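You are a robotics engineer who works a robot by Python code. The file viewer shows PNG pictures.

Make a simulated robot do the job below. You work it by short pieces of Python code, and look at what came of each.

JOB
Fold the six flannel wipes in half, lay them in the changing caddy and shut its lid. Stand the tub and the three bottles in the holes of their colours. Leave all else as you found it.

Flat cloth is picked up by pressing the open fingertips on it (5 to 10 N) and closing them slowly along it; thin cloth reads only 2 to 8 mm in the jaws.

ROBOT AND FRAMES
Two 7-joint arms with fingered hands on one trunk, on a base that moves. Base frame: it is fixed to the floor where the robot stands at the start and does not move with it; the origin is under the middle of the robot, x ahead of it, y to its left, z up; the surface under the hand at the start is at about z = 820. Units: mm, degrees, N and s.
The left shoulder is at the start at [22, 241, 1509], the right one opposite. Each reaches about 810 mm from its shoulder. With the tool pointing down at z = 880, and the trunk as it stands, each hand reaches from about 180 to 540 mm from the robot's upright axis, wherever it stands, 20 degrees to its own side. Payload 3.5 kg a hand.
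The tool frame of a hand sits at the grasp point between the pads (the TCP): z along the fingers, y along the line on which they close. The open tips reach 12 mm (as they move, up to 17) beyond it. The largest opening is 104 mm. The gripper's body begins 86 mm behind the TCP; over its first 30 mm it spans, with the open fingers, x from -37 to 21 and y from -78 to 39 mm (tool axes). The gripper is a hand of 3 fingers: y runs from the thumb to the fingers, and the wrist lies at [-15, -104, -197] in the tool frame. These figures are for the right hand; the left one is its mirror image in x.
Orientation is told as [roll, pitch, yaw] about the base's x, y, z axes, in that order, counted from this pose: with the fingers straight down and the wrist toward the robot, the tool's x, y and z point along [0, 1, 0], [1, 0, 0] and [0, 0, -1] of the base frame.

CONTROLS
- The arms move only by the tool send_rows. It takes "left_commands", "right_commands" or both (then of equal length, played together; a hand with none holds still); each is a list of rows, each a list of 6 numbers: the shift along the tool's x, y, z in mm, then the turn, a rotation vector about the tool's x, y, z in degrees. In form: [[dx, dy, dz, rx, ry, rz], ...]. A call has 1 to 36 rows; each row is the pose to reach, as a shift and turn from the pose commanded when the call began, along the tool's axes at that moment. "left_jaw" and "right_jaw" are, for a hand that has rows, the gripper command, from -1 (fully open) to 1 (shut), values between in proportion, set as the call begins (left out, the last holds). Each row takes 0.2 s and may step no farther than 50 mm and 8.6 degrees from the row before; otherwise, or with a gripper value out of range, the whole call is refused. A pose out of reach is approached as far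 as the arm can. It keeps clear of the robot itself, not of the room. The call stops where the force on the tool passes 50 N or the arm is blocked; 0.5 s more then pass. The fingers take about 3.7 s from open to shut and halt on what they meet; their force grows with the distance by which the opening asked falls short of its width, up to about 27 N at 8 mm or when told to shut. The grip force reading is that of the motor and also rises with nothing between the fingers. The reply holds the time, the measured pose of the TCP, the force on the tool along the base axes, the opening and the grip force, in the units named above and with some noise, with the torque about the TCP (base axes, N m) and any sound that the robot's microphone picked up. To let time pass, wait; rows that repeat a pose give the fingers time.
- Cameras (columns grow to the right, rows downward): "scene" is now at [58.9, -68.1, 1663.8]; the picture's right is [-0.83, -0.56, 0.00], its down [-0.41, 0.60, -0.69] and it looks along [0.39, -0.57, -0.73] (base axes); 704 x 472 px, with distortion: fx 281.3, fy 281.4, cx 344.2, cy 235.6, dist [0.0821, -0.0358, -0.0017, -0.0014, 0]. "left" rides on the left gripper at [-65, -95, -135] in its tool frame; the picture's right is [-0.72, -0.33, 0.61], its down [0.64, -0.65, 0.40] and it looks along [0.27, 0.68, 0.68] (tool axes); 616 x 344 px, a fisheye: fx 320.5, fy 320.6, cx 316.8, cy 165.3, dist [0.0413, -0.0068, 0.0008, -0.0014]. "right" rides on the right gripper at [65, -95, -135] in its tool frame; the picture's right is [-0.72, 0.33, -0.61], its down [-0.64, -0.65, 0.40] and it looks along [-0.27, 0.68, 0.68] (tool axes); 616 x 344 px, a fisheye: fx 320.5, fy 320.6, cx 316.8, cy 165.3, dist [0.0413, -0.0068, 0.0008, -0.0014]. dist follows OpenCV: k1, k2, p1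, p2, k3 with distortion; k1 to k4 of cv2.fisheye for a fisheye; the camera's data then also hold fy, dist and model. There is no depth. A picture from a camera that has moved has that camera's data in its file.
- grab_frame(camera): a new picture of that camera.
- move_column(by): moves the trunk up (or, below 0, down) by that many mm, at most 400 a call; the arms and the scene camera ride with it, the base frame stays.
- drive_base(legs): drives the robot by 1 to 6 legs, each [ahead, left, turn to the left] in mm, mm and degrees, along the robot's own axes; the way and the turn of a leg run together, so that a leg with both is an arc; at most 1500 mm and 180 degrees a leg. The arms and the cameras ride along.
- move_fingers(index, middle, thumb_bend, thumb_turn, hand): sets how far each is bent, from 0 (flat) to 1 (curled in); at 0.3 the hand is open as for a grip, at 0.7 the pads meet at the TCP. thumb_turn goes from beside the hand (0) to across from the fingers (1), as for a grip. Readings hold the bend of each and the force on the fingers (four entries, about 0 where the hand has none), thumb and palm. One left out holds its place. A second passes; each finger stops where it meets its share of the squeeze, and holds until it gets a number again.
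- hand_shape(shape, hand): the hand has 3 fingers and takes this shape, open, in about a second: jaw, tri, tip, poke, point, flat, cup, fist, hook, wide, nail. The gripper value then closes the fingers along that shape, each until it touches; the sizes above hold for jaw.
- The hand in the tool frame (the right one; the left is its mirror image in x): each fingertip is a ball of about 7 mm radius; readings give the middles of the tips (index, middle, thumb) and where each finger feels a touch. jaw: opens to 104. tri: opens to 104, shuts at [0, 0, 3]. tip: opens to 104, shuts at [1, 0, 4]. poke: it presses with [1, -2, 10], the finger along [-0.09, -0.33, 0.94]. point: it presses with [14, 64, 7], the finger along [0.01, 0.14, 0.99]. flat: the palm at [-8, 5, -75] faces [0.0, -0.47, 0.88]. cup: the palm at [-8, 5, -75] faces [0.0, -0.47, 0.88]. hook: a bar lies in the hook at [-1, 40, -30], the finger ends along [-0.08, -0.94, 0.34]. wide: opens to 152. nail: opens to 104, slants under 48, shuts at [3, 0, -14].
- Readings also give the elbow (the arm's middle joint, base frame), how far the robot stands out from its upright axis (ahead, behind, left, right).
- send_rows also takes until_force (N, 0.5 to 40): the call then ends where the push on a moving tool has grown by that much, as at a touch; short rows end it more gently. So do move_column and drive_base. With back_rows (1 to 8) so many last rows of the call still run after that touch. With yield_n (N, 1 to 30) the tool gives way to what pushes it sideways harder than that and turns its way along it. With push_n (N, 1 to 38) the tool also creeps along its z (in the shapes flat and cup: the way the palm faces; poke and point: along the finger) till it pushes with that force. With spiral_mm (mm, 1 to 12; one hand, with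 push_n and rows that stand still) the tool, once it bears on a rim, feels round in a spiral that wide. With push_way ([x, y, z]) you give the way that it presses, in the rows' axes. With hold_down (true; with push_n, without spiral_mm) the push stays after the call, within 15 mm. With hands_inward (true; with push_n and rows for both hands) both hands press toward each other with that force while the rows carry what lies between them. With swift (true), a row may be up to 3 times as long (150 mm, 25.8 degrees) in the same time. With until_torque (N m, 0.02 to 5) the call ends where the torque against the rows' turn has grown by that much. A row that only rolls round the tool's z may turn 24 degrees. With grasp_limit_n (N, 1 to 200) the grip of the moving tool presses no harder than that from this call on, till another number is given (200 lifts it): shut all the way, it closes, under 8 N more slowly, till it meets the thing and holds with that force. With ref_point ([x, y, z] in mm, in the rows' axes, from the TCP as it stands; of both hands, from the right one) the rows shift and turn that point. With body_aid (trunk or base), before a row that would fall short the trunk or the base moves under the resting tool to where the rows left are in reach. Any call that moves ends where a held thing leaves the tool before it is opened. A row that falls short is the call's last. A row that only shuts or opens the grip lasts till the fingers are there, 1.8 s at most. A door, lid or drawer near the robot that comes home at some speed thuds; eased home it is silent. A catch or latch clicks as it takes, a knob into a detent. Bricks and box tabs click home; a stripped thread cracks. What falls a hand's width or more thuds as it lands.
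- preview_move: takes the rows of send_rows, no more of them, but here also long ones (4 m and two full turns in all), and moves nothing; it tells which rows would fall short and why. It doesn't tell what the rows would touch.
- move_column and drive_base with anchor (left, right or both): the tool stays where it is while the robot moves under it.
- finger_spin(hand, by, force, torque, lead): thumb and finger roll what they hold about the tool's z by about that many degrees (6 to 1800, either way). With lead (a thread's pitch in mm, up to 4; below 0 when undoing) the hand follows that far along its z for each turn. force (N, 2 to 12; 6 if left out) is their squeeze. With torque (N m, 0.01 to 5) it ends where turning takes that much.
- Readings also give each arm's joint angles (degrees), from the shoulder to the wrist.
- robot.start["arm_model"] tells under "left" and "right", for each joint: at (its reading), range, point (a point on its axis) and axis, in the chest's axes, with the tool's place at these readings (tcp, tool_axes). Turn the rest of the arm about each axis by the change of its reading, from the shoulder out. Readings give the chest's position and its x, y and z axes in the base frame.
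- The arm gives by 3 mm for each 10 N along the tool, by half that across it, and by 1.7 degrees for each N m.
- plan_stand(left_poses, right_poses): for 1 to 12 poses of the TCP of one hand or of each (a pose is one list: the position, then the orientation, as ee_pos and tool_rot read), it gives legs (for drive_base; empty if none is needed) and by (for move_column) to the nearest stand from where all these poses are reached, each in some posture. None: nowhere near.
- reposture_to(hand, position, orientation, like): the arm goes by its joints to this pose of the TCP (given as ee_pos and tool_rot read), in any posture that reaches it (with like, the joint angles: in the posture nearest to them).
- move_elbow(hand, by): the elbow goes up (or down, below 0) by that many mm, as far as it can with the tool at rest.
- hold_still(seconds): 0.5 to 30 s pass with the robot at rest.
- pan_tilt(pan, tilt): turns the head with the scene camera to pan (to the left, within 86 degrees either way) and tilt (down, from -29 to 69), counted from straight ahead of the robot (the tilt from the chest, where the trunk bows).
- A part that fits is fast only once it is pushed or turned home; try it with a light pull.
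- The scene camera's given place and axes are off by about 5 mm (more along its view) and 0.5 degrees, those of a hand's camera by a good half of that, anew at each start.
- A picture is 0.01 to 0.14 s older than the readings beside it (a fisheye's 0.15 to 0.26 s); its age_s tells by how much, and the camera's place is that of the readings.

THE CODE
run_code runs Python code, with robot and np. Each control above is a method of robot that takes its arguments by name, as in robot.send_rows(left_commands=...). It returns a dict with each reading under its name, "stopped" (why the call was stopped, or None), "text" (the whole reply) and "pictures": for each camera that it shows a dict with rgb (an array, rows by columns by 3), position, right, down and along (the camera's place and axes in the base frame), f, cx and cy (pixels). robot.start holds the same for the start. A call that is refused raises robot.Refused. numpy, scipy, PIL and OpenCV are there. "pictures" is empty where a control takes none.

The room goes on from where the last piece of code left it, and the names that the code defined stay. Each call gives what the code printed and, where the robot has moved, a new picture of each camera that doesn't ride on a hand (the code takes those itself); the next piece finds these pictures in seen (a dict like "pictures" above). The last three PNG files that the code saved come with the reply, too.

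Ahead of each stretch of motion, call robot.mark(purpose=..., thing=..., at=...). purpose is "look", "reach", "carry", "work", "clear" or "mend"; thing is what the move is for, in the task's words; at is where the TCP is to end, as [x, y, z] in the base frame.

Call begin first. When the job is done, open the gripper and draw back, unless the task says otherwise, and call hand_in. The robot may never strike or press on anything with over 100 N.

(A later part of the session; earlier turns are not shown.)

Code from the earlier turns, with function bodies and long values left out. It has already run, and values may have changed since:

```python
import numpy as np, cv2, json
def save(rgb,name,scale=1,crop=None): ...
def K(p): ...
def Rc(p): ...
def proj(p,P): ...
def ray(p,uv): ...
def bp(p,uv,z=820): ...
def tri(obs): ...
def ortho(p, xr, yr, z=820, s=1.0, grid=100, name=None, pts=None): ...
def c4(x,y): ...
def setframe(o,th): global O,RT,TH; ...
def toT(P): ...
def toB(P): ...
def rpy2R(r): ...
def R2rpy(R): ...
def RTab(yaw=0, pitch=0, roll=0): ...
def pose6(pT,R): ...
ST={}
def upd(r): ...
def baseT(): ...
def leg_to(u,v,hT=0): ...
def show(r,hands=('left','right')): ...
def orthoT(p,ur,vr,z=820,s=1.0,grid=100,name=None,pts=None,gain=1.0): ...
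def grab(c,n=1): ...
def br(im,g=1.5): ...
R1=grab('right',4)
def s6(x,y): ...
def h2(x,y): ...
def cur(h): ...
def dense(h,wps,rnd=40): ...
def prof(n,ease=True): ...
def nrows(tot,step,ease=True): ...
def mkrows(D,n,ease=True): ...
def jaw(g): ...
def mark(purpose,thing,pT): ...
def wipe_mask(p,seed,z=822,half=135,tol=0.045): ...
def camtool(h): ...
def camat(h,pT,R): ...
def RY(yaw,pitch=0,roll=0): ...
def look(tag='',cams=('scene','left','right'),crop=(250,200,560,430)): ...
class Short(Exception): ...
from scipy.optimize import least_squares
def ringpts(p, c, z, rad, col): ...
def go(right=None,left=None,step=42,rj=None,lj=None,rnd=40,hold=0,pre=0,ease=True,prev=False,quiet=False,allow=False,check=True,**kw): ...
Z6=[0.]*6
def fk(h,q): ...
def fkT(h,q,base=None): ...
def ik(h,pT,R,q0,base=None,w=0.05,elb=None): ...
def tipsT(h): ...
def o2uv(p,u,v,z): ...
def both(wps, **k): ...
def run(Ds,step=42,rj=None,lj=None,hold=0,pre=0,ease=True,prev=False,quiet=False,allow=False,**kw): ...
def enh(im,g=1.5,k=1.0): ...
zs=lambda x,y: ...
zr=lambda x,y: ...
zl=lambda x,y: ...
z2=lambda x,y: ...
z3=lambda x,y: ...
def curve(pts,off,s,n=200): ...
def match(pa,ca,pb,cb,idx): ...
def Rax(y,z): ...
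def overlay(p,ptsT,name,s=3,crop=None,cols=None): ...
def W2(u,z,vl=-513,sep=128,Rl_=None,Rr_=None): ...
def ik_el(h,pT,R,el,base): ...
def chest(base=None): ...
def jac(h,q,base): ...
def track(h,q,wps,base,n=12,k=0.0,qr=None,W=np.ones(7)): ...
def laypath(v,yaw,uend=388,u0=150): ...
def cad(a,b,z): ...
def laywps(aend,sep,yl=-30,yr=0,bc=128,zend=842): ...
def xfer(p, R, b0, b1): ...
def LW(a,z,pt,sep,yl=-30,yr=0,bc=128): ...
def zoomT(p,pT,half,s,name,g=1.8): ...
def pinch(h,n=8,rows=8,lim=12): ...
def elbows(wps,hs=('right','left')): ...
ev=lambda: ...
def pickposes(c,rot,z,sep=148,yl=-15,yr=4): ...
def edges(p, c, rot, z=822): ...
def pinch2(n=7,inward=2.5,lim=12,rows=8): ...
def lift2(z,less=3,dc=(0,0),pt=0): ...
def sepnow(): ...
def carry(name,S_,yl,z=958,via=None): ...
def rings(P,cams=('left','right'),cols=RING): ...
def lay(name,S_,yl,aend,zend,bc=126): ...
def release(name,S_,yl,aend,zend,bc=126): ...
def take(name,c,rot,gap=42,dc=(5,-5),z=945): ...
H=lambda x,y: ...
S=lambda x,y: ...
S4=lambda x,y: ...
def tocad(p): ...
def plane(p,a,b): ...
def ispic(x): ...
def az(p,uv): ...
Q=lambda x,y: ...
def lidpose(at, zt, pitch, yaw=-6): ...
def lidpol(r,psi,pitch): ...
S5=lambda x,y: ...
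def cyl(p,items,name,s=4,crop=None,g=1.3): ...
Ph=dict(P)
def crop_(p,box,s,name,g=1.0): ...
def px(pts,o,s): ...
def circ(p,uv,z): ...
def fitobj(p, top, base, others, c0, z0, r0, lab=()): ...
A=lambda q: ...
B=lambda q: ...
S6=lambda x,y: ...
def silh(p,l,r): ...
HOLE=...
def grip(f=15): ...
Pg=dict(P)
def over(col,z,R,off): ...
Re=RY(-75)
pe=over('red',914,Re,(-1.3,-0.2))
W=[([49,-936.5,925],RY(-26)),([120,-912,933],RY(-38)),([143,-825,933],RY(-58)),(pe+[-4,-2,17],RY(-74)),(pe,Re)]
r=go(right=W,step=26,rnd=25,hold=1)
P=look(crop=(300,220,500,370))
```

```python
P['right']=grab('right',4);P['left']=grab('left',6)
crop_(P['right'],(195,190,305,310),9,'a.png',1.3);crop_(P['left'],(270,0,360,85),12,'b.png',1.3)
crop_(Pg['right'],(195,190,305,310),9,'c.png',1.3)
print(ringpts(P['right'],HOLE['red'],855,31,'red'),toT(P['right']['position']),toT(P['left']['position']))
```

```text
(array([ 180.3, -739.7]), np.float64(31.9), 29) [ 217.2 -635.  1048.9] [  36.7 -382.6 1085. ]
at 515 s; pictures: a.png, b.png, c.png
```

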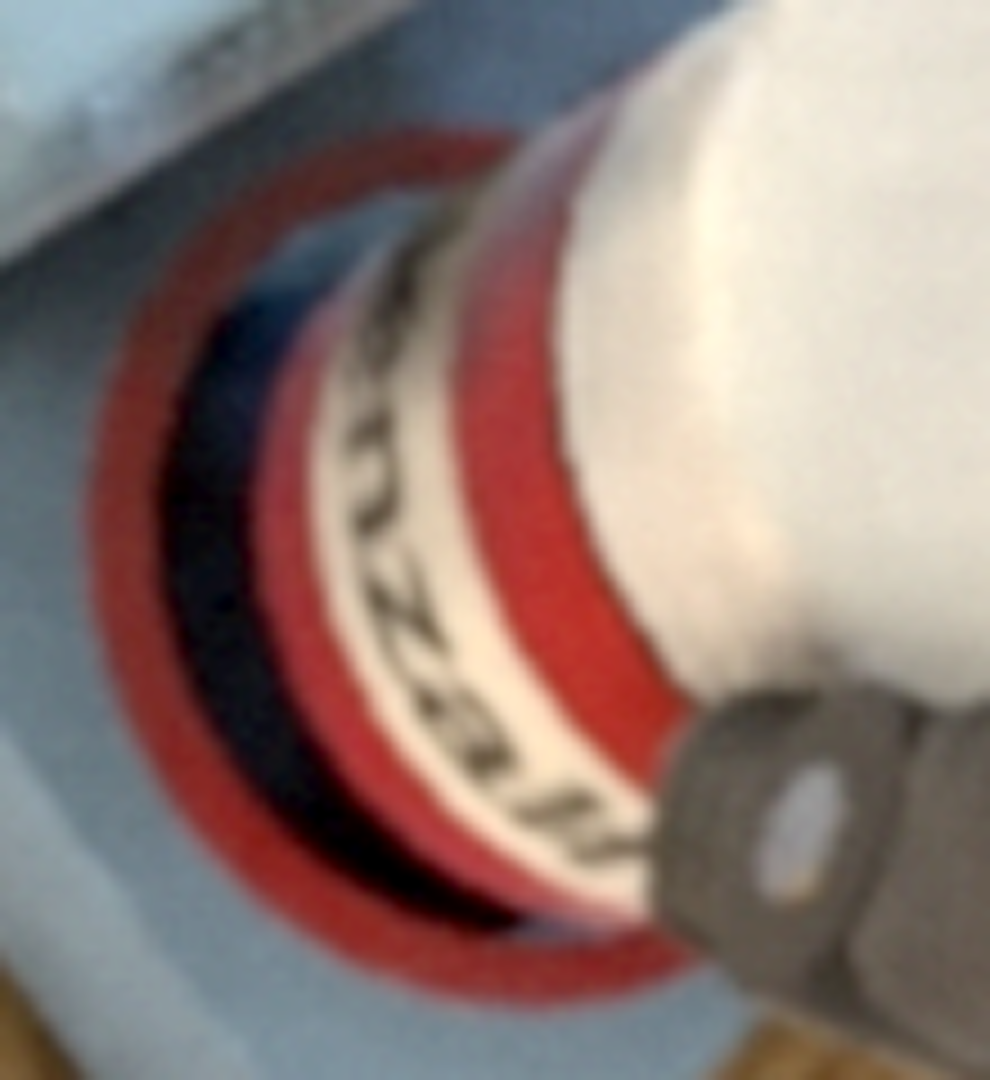

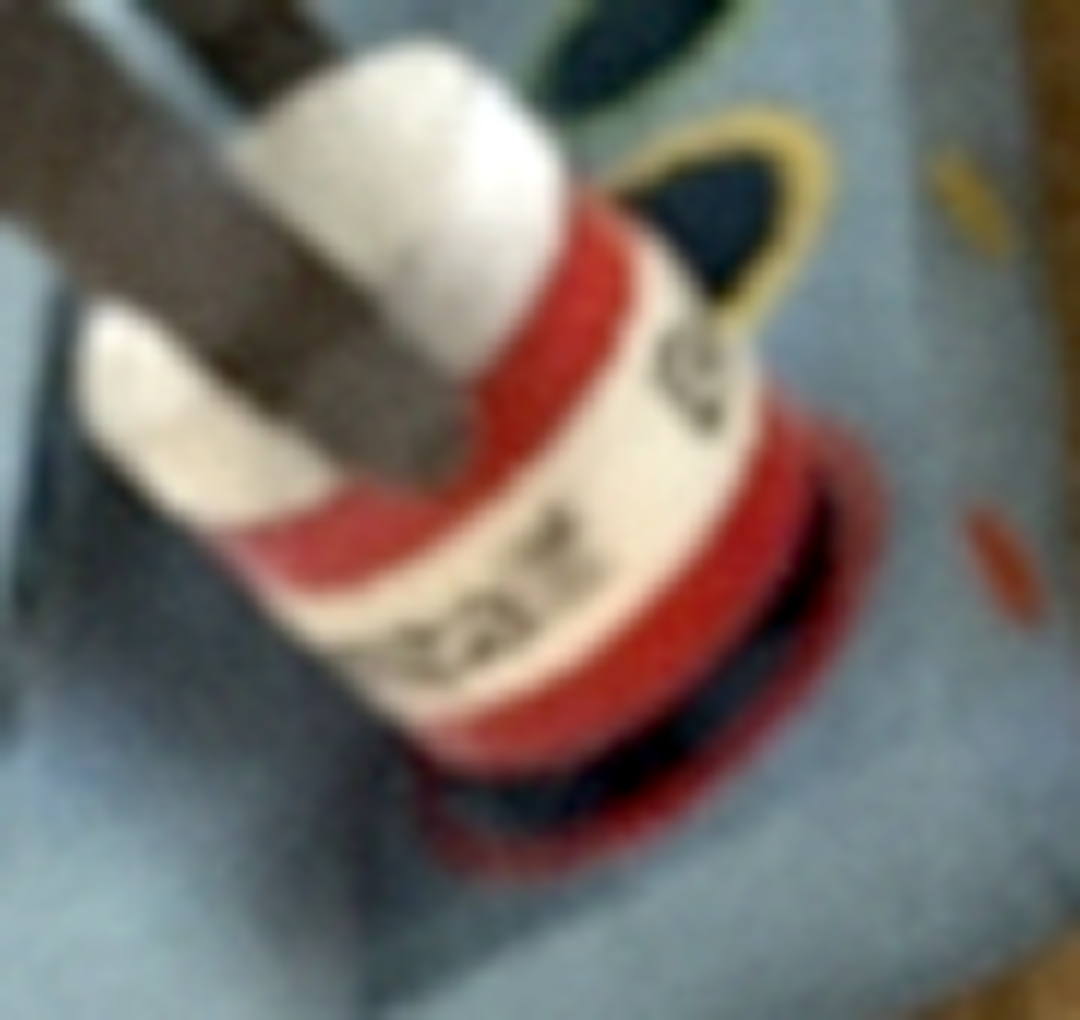

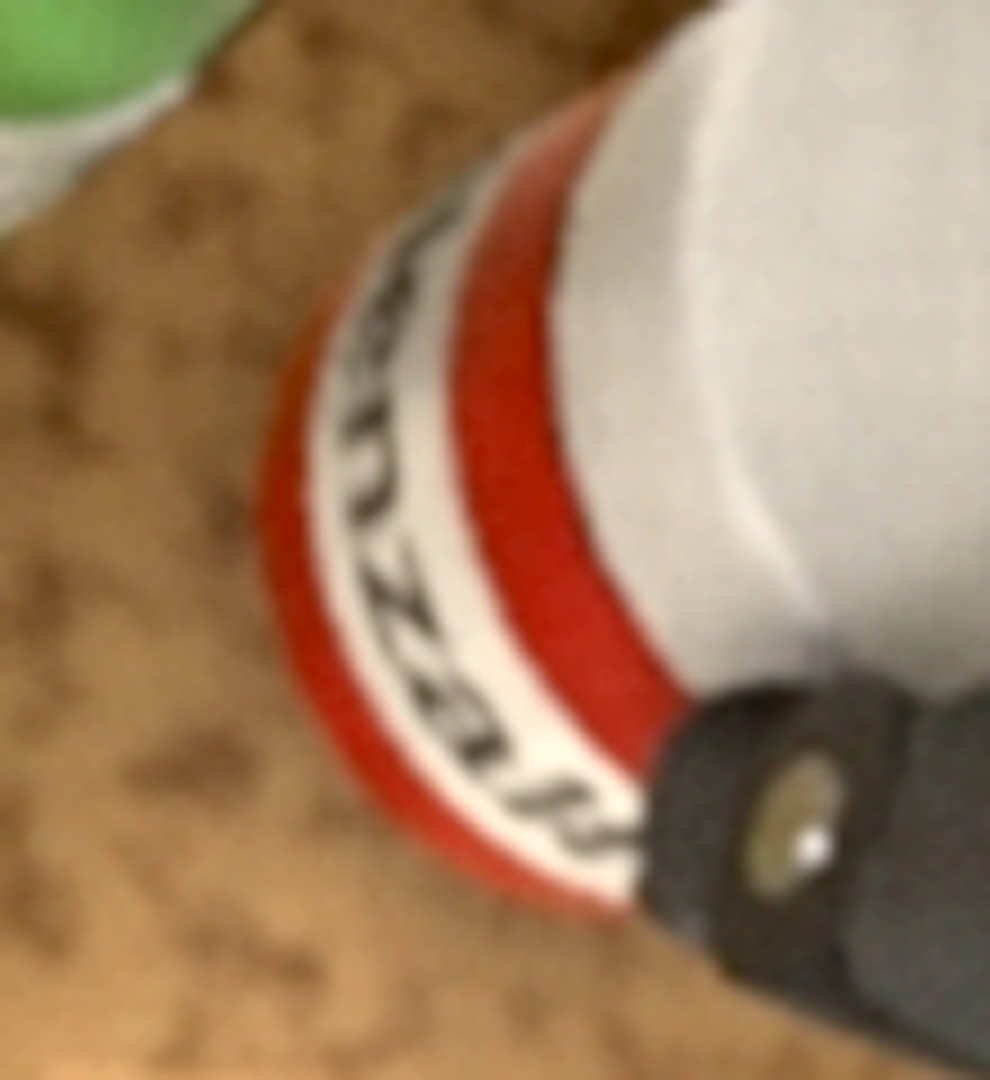

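```python
def circf(p,uv,z,r=None):
    X=toT(bp(p,uv,z))[:,:2]
    if r is None: f=least_squares(lambda x:np.linalg.norm(X-x[:2],axis=1)-x[2],np.r_[X.mean(0)+8*(X.mean(0)-toT(p['position'])[:2])/np.linalg.norm(X.mean(0)-toT(p['position'])[:2]),20]);return f.x
    f=least_squares(lambda x:np.linalg.norm(X-x[:2],axis=1)-r,X.mean(0)+0.6*r*(X.mean(0)-toT(p['position'])[:2])/np.linalg.norm(X.mean(0)-toT(p['position'])[:2]));return np.r_[f.x,np.abs(f.fun).max()]
A=lambda q:px(q,(195,190),9);B=lambda q:px(q,(270,0),12)
rr=A([(440,190),(370,195),(290,235),(220,310),(175,410),(158,510),(175,630),(230,755),(320,860),(420,920),(520,940),(610,937)]);rb=A([(325,295),(280,360),(252,460),(250,540),(275,640),(340,760),(430,850),(530,912),(600,928)])
lr=B([(435,815),(480,835),(540,835),(620,805),(720,735),(790,650),(830,560),(830,490)]);lb=B([(420,745),(460,772),(520,775),(600,745),(700,675),(780,570),(815,480),(810,430)])
print('ring',circf(P['right'],rr,855).round(1),circf(P['left'],lr,855).round(1))
cr=circf(P['right'],rr,855,28.8);cl=circf(P['left'],lr,855,28.8);print(cr.round(1),cl.round(1))
for z in(858,859,860,861,862,863,865):
    a=circf(P['right'],rb,z,27.5);b=circf(P['left'],lb,z,27.5);print(z,'R',(a[:2]-cr[:2]).round(1),a[2].round(1),circf(P['right'],rb,z).round(1),'L',(b[:2]-cl[:2]).round(1),b[2].round(1))
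print('tub centre by touch',(cur('right')[0]+RT.T@cur('right')[1]@np.array([-1.3,-0.2,0])).round(1))
```

```text
ring [ 180.2 -739.6   29.5] [ 180.3 -745.2   29.8]
[ 180.7 -738.8    0.9] [ 180.  -743.9    1.4]
858 R [-3.3 -3.4] 1.0 [ 176.6 -744.5   29.5] L [-1.  -6.2] 2.1
859 R [-3.2 -3. ] 1.0 [ 176.8 -743.9   29.3] L [-1.6 -4.8] 2.0
860 R [-3.  -2.6] 0.9 [ 177.  -743.3   29.1] L [-2.2 -3.3] 1.8
861 R [-2.9 -2.2] 0.8 [ 177.2 -742.8   29. ] L [-2.8 -1.8] 1.7
862 R [-2.7 -1.9] 0.8 [ 177.4 -742.2   28.8] L [-3.4 -0.3] 1.6
863 R [-2.6 -1.5] 0.7 [ 177.6 -741.6   28.7] L [-4.   1.1] 1.5
865 R [-2.3 -0.7] 0.6 [ 178.1 -740.5   28.4] L [-5.2  4.1] 1.2
tub centre by touch [ 177.9 -743.8  914. ]
at 515 s; pictures: none, as the robot has not moved
```

```python
p0,R0=cur('right');p1=p0+[2.8,2.1,-1.5]
mark('carry','tub',[p1[0],p1[1],878])
r=go(right=[(p1,Re),([p1[0],p1[1],871],Re)],step=4,rnd=1,until_force=5)
print([l for l in r['text'].split('\n') if l.startswith('right') and any(w in l for w in('touch','finger'))])
P=look(crop=(300,220,500,370),cams=('left','right'))
```

```text
t 517.6 stopped stopped in row 13 (right hand): the force on the tool changed by as much as was asked; the commanded pose now lies on the row's line, as far along as the tool got base [-180.9 -438.6  -21. ] chest z 1400.7 out [490.0, 240.0, 500.0, 300.0]
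  right T [ 182.2 -740.6  880. ] rpyT [  0.    0.2 -75. ] F [ 0.2 -0.   0.1] gap 47.3 grip 15.0 elbowT [-130.9 -695.6 1118. ]
['right_finger_gap: 47.3', 'right_finger forces: [8.5, 5.9, 0.0, 0.1, 14.0, 0.1]', 'right_fingertips: [[5.9, 31.0, 3.7], [-10.6, 30.0, 4.2], [-0.2, -33.0, 2.6]]', 'right_touch: [[4.3, 27.3, 4.2], [-10.0, 25.6, 3.4], [-0.2, -28.1, 3.3]]']
at 518 s; pictures: scene, left.png, right.png
```

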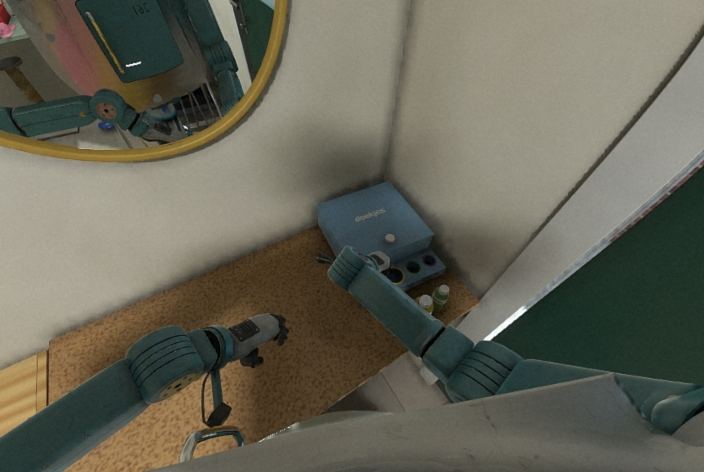

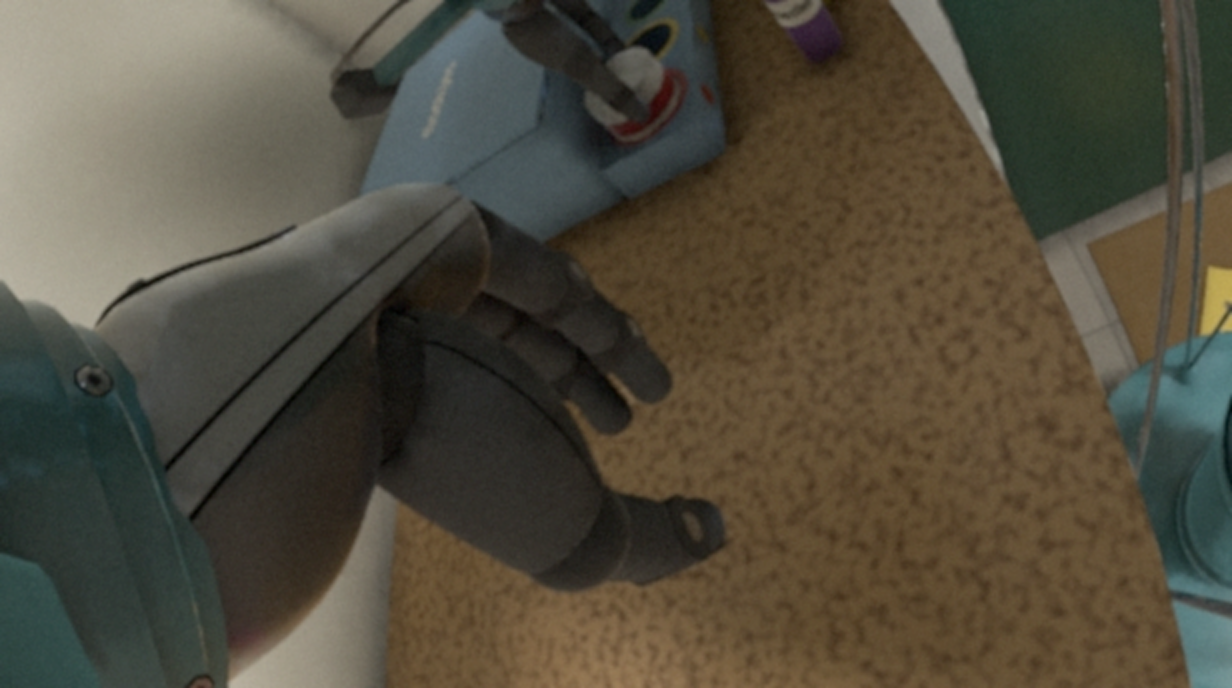

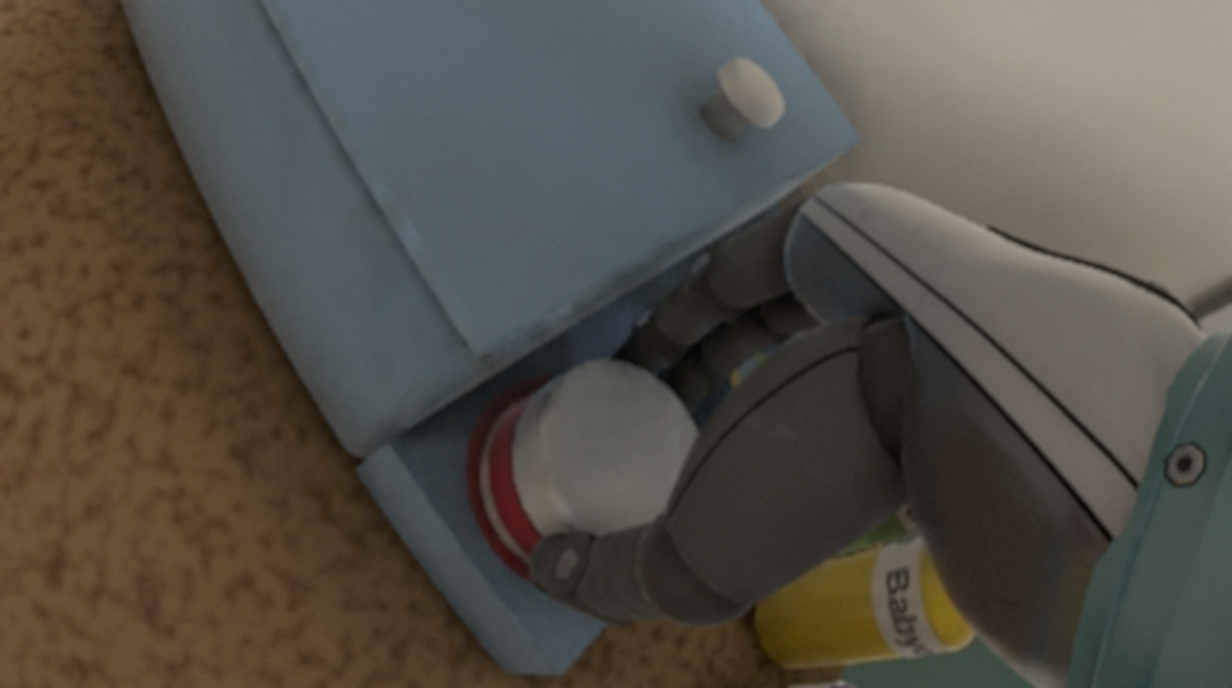

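```python
p0,R0=cur('right')
mark('clear','tub',p0+[0,0,35])
r=robot.send_rows(right_commands=[Z6],right_jaw=jaw(66));show(r,['right'])
r=go(right=[(p0+[-1,0,28],Re)],step=20,ease=False) if False else None
mark('reach','purple bottle',[56,-741,885])
W=[(p0+[-2,0,42],Re),([120,-741,945],RY(-45)),([57,-741,938],RY(-15))]
r=go(right=W,step=32,rnd=25)
P=look(crop=(300,220,500,370))
```

```text
t 518.9 stopped None base [-181.  -438.6  -21. ] chest z 1400.8 out [490.0, 240.0, 500.0, 300.0]
  right T [ 181.6 -741.5  879.9] rpyT [ -0.    0.2 -75.1] F [-0.  -0.2  0.4] gap 65.4 grip 0.0 elbowT [-131.9 -695.9 1118. ]
  > left_mean force: [0.08, -0.24, 0.87]
  > right_mean force: [0.23, 0.07, 0.54]
t 522.2 stopped None base [-181.  -438.6  -21. ] chest z 1401.0 out [400.0, 240.0, 500.0, 500.0]
  right T [  57.3 -740.8  937.8] rpyT [ -0.1  -0.1 -14.8] F [0.4 0.  0.2] gap 65.7 grip 0.1 elbowT [-296.  -853.5 1163. ]
at 522 s; pictures: scene, s.png, left.png, right.png
```

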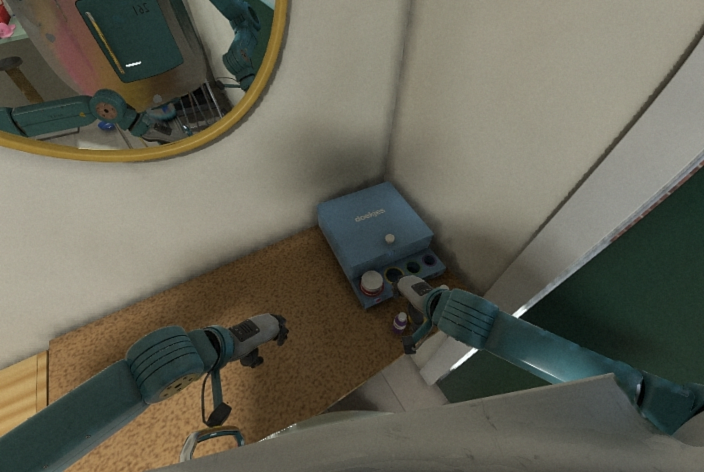

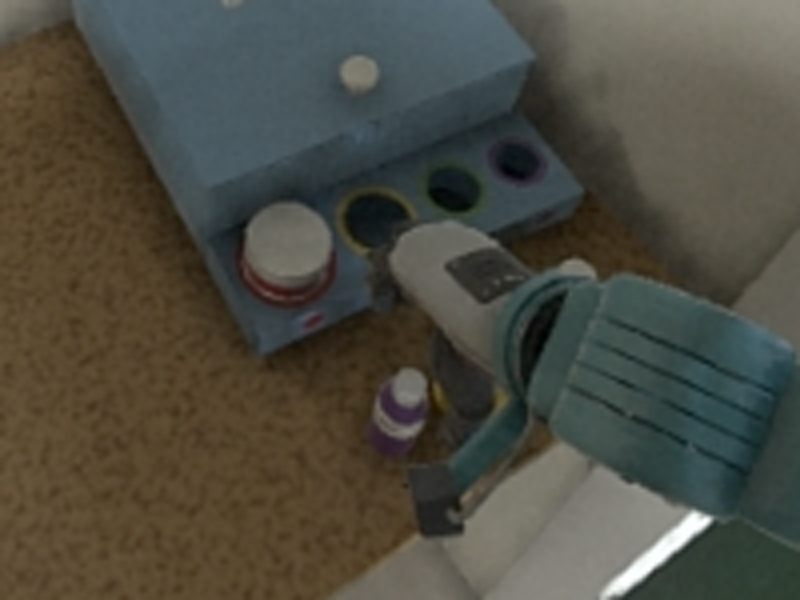

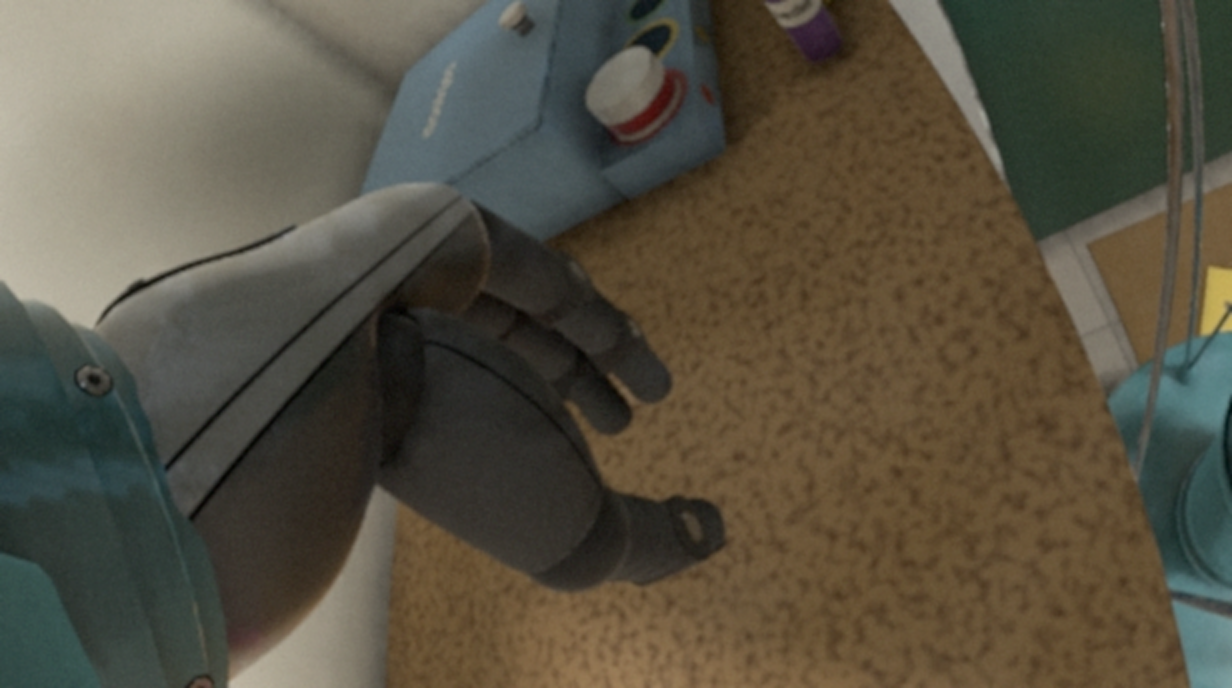

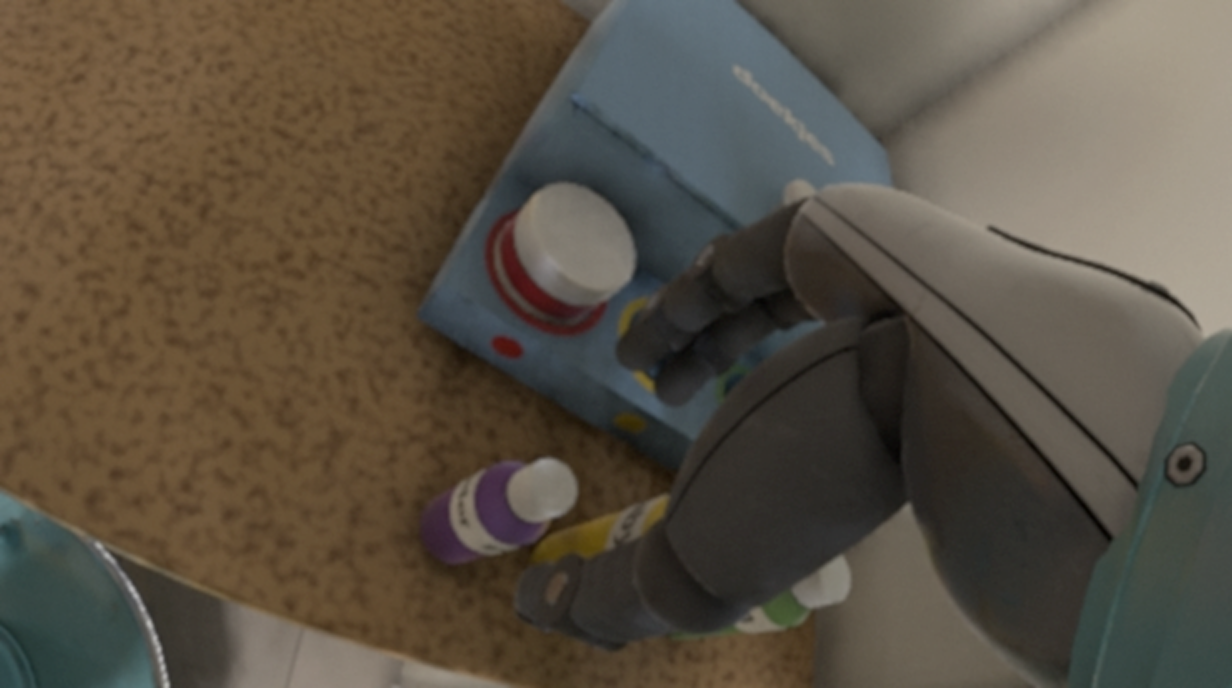

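```python
P['right']=grab('right',4);crop_(P['right'],(200,215,300,295),11,'a.png',1.3)
Pp=dict(P)
print(ST['right_joint angles'])
W=[([56,-741,880],RY(-15)),([58,-741,930],RY(-15)),([120,-790,935],RY(-28)),([145,-880,935],RY(-40)),([161,-929,918],RY(-45)),([161,-929,884],RY(-45))]
for q,el in track('right',ST['right_joint angles'],W,None): print(q.round(),el.round())
print(robot.preview_move(right_commands=mkrows(dense('right',W,20),14,True))['text'][:900])
```

```text
[-1.2, 42.0, -41.5, 122.0, 0.0, -64.0, 51.0]
[ -2.  38. -43. 110.  -5. -54.  53.] [-297. -836. 1150.]
[ -1.  41. -42. 120.  -0. -63.  51.] [-296. -851. 1161.]
[  8.  34. -38. 110.   2. -68.  54.] [-246. -838. 1146.]
[ 14.  35. -31.  98.   6. -67.  55.] [-222. -851. 1155.]
[ 19.  33. -30.  85.   7. -61.  55.] [-200. -853. 1159.]
[ 19.  30. -31.  78.   5. -55.  55.] [-193. -842. 1152.]
every row is in reach
right fingertips at the last pose, as now bent (base frame): [[309.0, -1224.0, 880.0], [294.0, -1232.0, 880.0], [267.0, -1155.0, 881.0]]
at 522 s; pictures: scene, a.png
```

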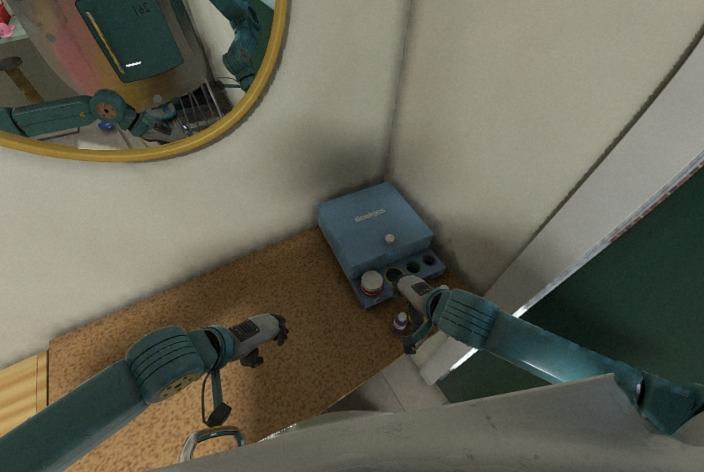

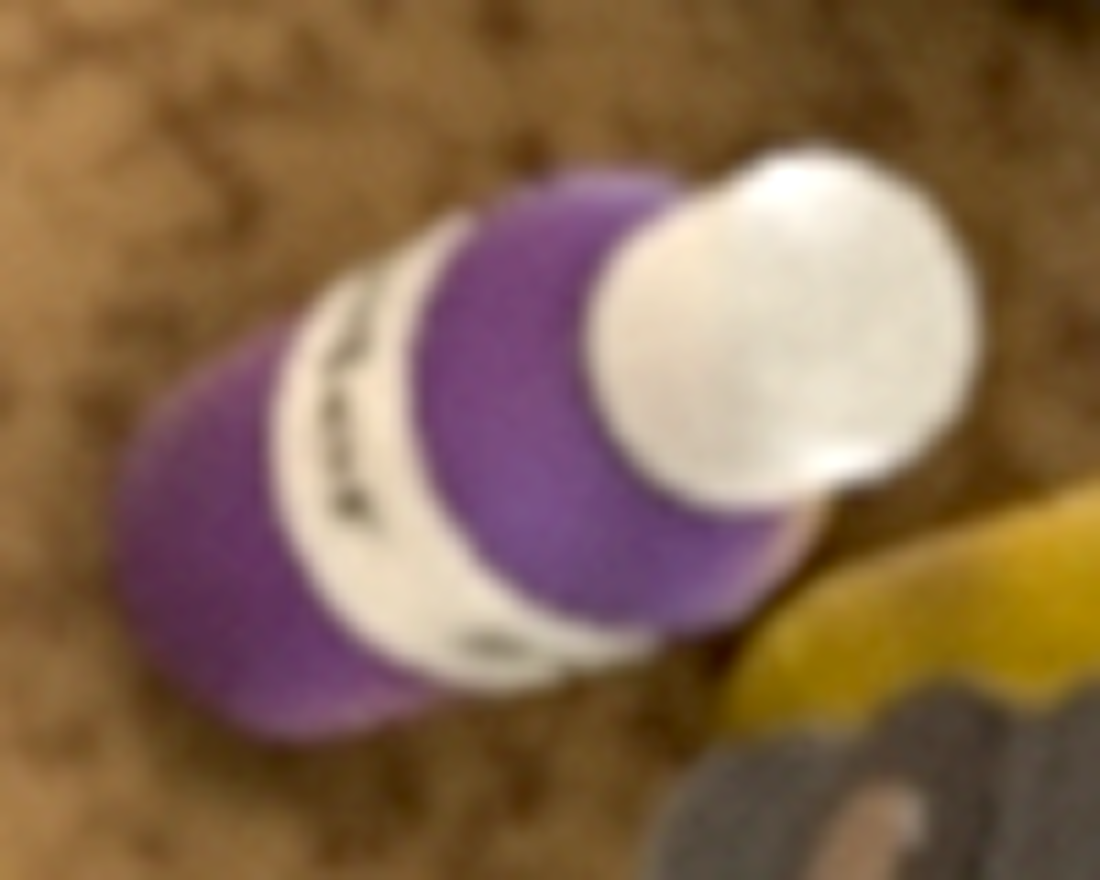

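```python
A=lambda q:px(q,(200,215),11);p=Pp['right']
top=A([(740,178),(810,145),(890,170),(955,245),(980,330),(960,405),(900,465),(840,485)])
base=A([(165,395),(125,460),(110,540),(135,630),(200,705),(280,745),(350,735)])
capl=A([(640,228),(595,285),(585,350),(615,440),(680,497),(750,512)])
lt=A([(470,215),(425,290),(410,390),(440,500),(520,590),(620,630)]);lb_=A([(305,315),(272,400),(280,510),(330,610),(410,675),(490,695)])
print(fitobj(p,top,base,[capl],[56,-741],903,9,[lt,lb_]))
for z in(898,901,904):print(z,circ(p,top,z))
X,e=tri([(p,proj(p,toB(np.r_[circ(p,top,901)[0][:2],901]))[0]),(R1,Q(233,511))]);print(toT(X).round(1),e)
# yellow and green from the two views on the way to the tub
for nm,a,b in(('yellow',px([(378,268)],(0,130),7)[0],H(81,103)),('green',px([(1288,542)],(0,130),7)[0],H(429,260))):
    X,e=tri([(Ph['right'],a),(Pg['right'],b)]);print(nm,toT(X).round(1),e)
p=Pg['right']
print('yellow',fitobj(p,np.array([H(*x) for x in[(2,78),(35,47),(85,37),(130,50),(160,80),(167,110)]]),np.array([H(*x) for x in[(40,420),(70,445),(105,453),(145,440),(172,412),(182,380)]]),[np.array([H(*x) for x in[(10,210),(45,232),(85,237),(125,222),(155,188)]])],[52,-801],929,14))
print('green',fitobj(p,np.array([H(*x) for x in[(372,232),(395,209),(425,204),(460,220),(483,250),(486,280)]]),np.array([H(*x) for x in[(256,400),(254,430),(272,462),(305,480),(335,477)]]),[np.array([H(*x) for x in[(349,285),(358,320),(385,343),(415,348),(445,337)]])],[55,-865],916,11))
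```

```text
(array([  57.8, -742.5,  900.4,    9.8,   15.6,  887.7,  875.7,  852.5]), np.float64(0.7))
898 (array([  58.9, -743.6,   10.1]), np.float64(0.4))
901 (array([  57.6, -742. ,    9.9]), np.float64(0.4))
904 (array([  56.2, -740.5,    9.7]), np.float64(0.4))
[  56.6 -741.   903. ] [0.2, 0.2]
yellow [  50.3 -802.   931. ] [0.1, 0.1]
green [  53.7 -863.2  920.6] [0.7, 0.7]
yellow (array([  52.3, -800.3,  928.1,   13.9,   23.2,  913.6]), np.float64(0.4))
green (array([  55.6, -863.5,  918.6,   11.4,   17.8,  904.7]), np.float64(0.4))
at 522 s; pictures: none, as the robot has not moved
```

```python
mark('reach','purple bottle',[57,-739.5,899.5])
r=go(right=[([57,-739.5,899.5],RY(-15))],step=14,rj=jaw(38))
r=grip(13)
P={'right':grab('right',3)};save(br(P['right']['rgb'],1.25),'right.png',2)
```

```text
t 523.5 stopped None base [-181.  -438.6  -21. ] chest z 1401.0 out [390.0, 240.0, 500.0, 490.0]
  right T [  56.7 -740.1  899.1] rpyT [ -0.2  -0.1 -14.8] F [ 0.  -0.1  0.5] gap 37.8 grip 0.0 elbowT [-298.  -840.5 1154. ]
t 525.6 stopped None base [-181.  -438.6  -21. ] chest z 1401.0 out [380.0, 240.0, 500.0, 490.0]
  right T [  56.7 -740.1  899.3] rpyT [ -0.1  -0.1 -14.9] F [ 0.1 -0.6  0.8] gap 9.2 grip 8.8 elbowT [-298.  -840.5 1154. ]
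  > left_mean force: [-0.18, -0.06, 0.87]
  > right_mean force: [0.07, -0.22, 0.78]
['right_finger_gap: 9.2', 'right_finger forces: [4.9, 3.1, 0.0, 0.1, 8.4, 0.0]', 'right_fingertips: [[6.4, 11.7, 4.2], [-11.9, 9.0, 4.5], [1.3, -13.7, 2.6]]', 'right_touch: [[3.3, 7.8, 3.7], [-6.4, 5.9, 4.4], [-0.1, -8.9, 2.9]]']
at 526 s; pictures: scene, right.png
```

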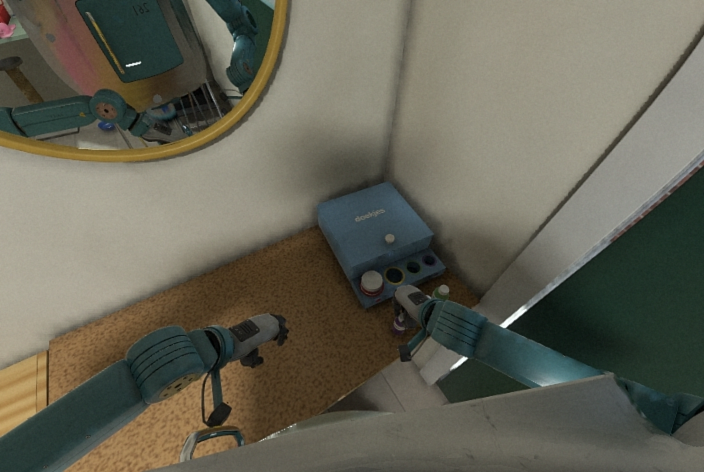

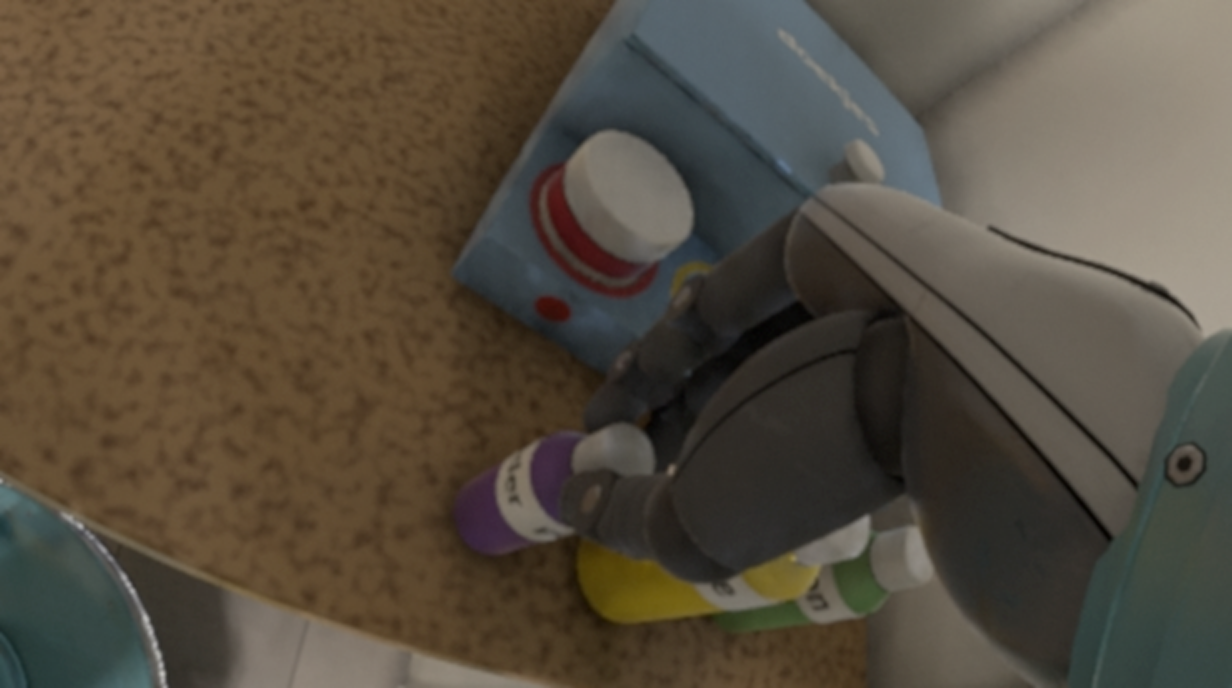

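```python
Pg2=dict(P);Pg2['pose']=cur('right')
HOLE2={k:v+[2.0,0.5] for k,v in HOLE.items()}
def over(col,z,R,off): return np.r_[HOLE2[col]-(RT.T@R@np.array([off[0],off[1],0]))[:2],z]
Re=RY(-40);pe=over('purple',938.5,Re,(-0.5,-0.2));print(pe)
W=[([59,-740,944],RY(-15)),([113,-775,953],RY(-24)),([130,-860,953],RY(-34)),(pe+[-3,5,13],Re),(pe,Re)]
mark('carry','purple bottle',over('purple',904,Re,(-0.5,-0.2)))
r=go(right=W,step=26,rnd=25,hold=1)
def fing(r): print([l for l in r['text'].split('\n') if l.startswith('right') and any(w in l for w in('touch','finger'))])
fing(r)
P=look(crop=(330,200,530,350),cams=('scene','right'))
```

```text
[ 160.4 -929.3  938.5]
t 528.7 stopped None base [-181.  -438.6  -21. ] chest z 1401.1 out [540.0, 240.0, 500.0, 480.0]
  right T [ 159.9 -929.5  938.2] rpyT [  0.1  -0.2 -40.2] F [ 0.1 -0.3 -0.1] gap 9.0 grip 9.1 elbowT [-208.  -863.5 1166. ]
['right_finger_gap: 9.0', 'right_finger forces: [5.0, 3.6, 0.0, 0.0, 8.2, 0.0]', 'right_fingertips: [[7.4, 11.7, 3.9], [-11.0, 9.0, 3.7], [1.3, -13.7, 2.6]]', 'right_touch: [[3.8, 7.7, 4.2], [-6.6, 6.1, 5.1], [-0.2, -9.0, 3.0]]']
at 529 s; pictures: scene, s.png, right.png
```

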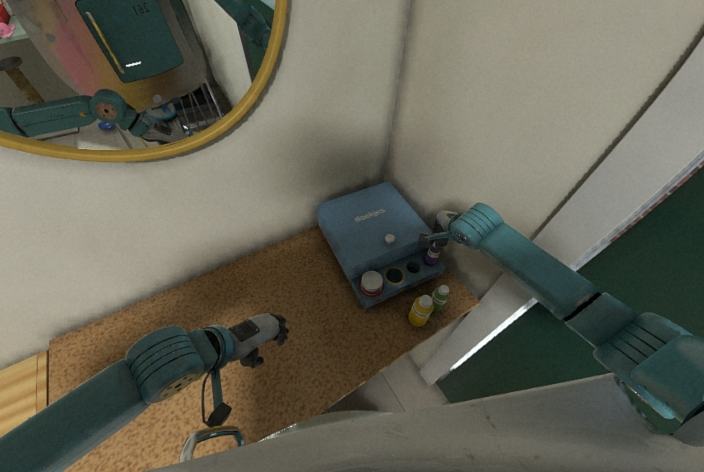

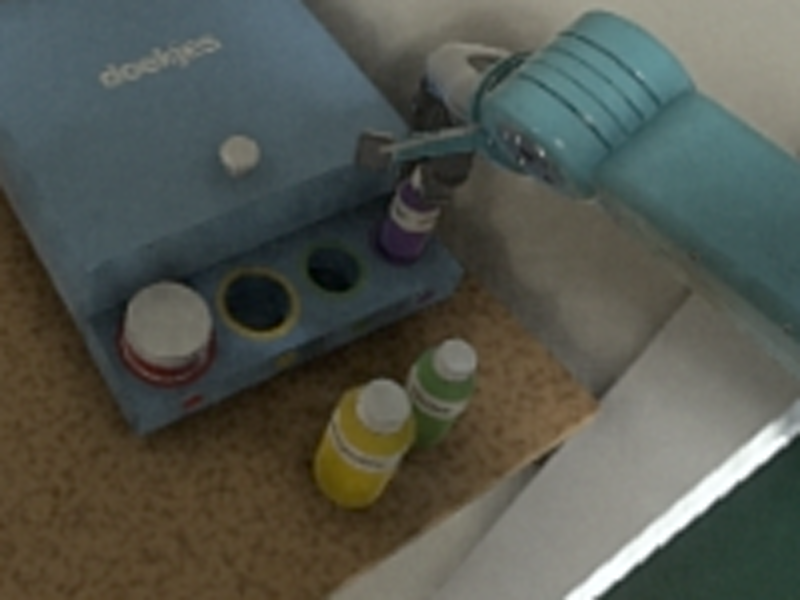

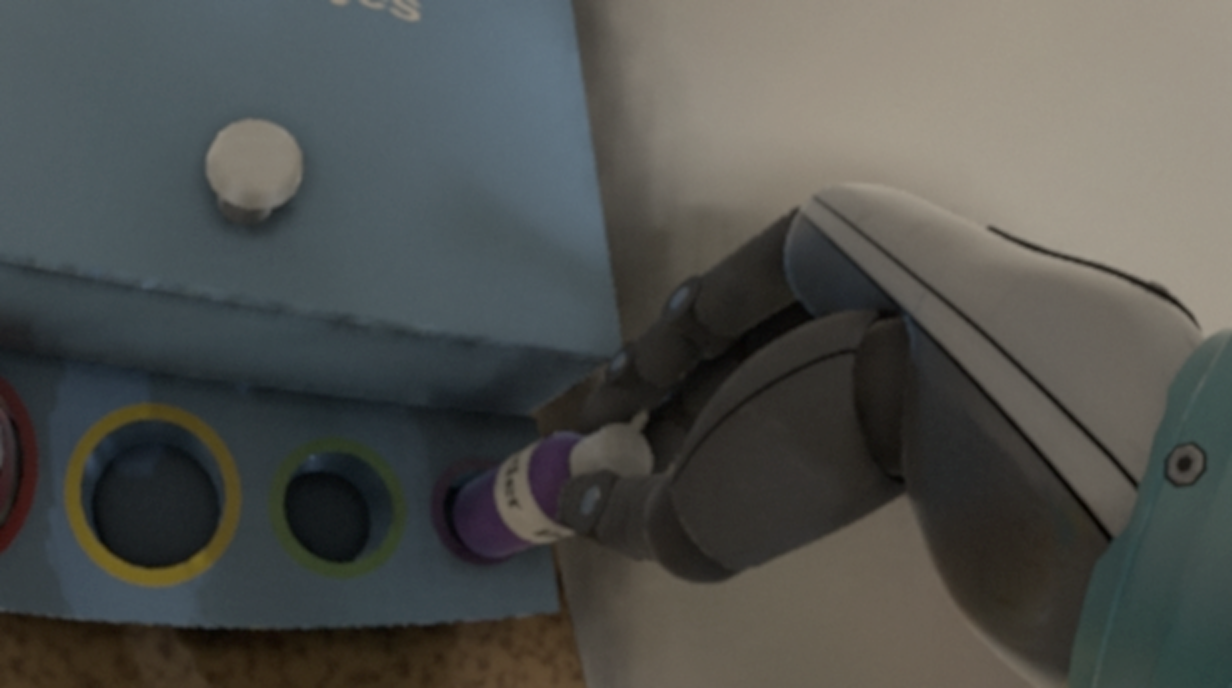

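```python
p=grab('right',6);P['right']=p
cy=ringpts(p,HOLE2['yellow'],855,25.6,'yellow');cg=ringpts(p,HOLE2['green'],855,21,'green');print(cy,cg)
d=(cg[0]-cy[0])/np.linalg.norm(cg[0]-cy[0]);cp=cg[0]+d*54.3;print('purple by extension',cp,np.linalg.norm(cg[0]-cy[0]),np.degrees(np.arctan2(d[0],-d[1])))
crop_(p,(208,205,290,292),12,'a.png',1.4)
cyl(p,[(cp,15,855,(0,255,0)),(cp,20,855,(0,255,0)),(cp,14.3,860.5,(255,255,0))],'b.png',12,(208,205,290,292),2.0)
print(toT(p['position']))
```

```text
(array([ 171.8, -812.3]), np.float64(26.0), 60) (array([ 166.1, -874.3]), np.float64(21.5), 60)
purple by extension [ 161.  -928.4] 62.285139106372675 -5.304526902444839
[ 128.7 -818.1 1072.7]
at 529 s; pictures: a.png, b.png
```

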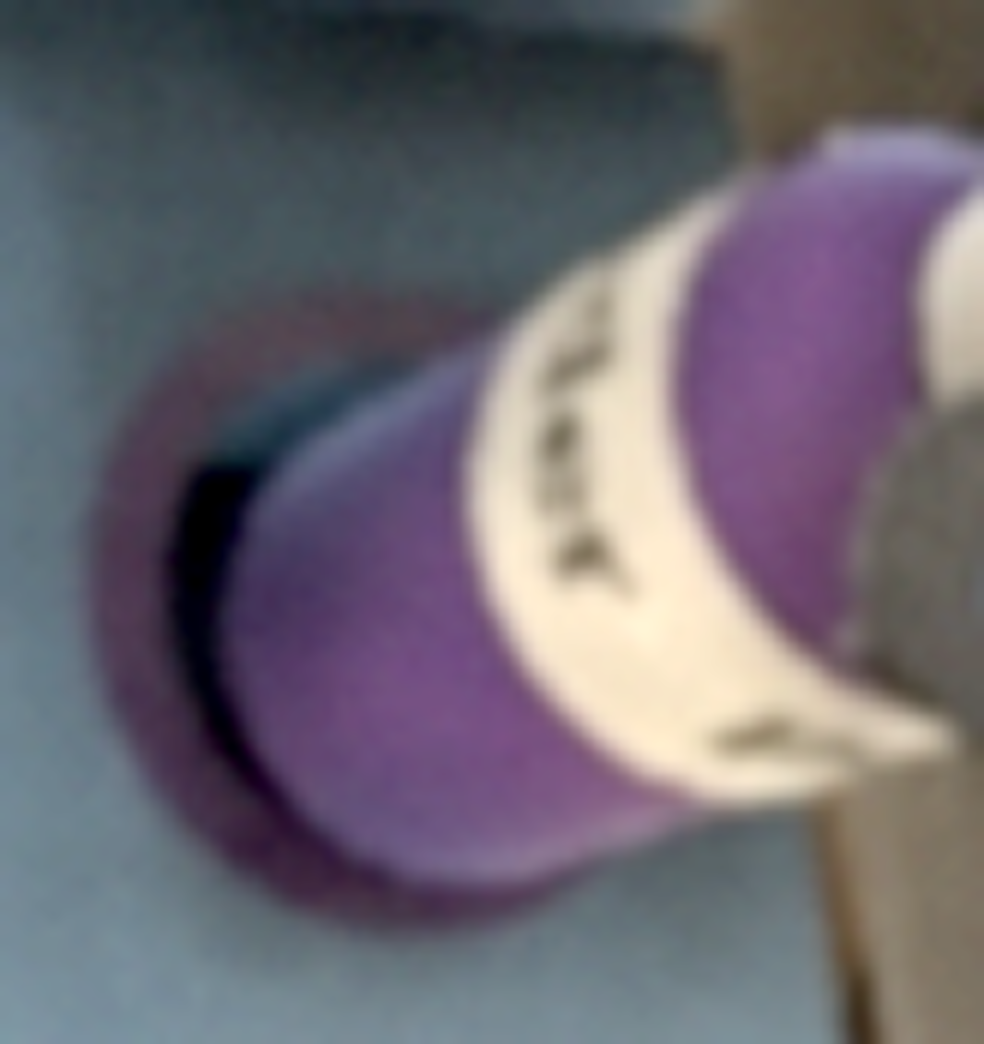

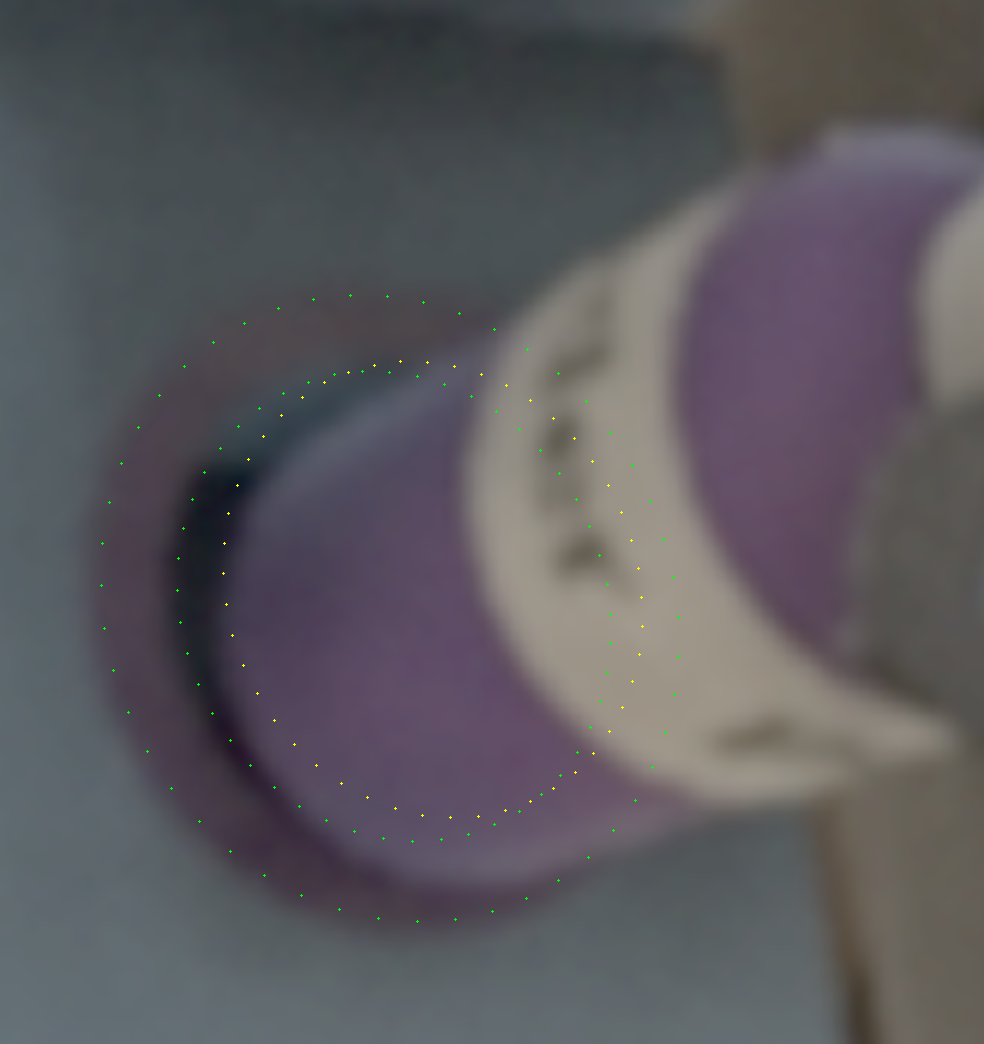

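```python
A=lambda q:px(q,(208,205),12)
ro=A([(470,310),(350,282),(240,315),(150,400),(100,500),(88,600),(115,715),(190,830),(290,905),(400,935),(520,912)])
ft=A([(320,432),(262,480),(228,550),(220,630),(245,720),(300,805),(380,868),(470,888),(540,875)])
print('ring outer',circf(p,ro,855).round(1))
cr=circf(p,ro,855)
for z in(859,861,863): print(z,circf(p,ft,z).round(1),(circf(p,ft,z,14.8)[:2]-cr[:2]).round(1))
```

```text
ring outer [ 160.9 -928.4   20.7]
859 [ 157.9 -929.6   15.4] [-3.2 -0.5]
861 [ 157.6 -928.6   15.3] [-3.5  0.4]
863 [ 157.4 -927.5   15.1] [-3.7  1.2]
at 529 s; pictures: none, as the robot has not moved
```

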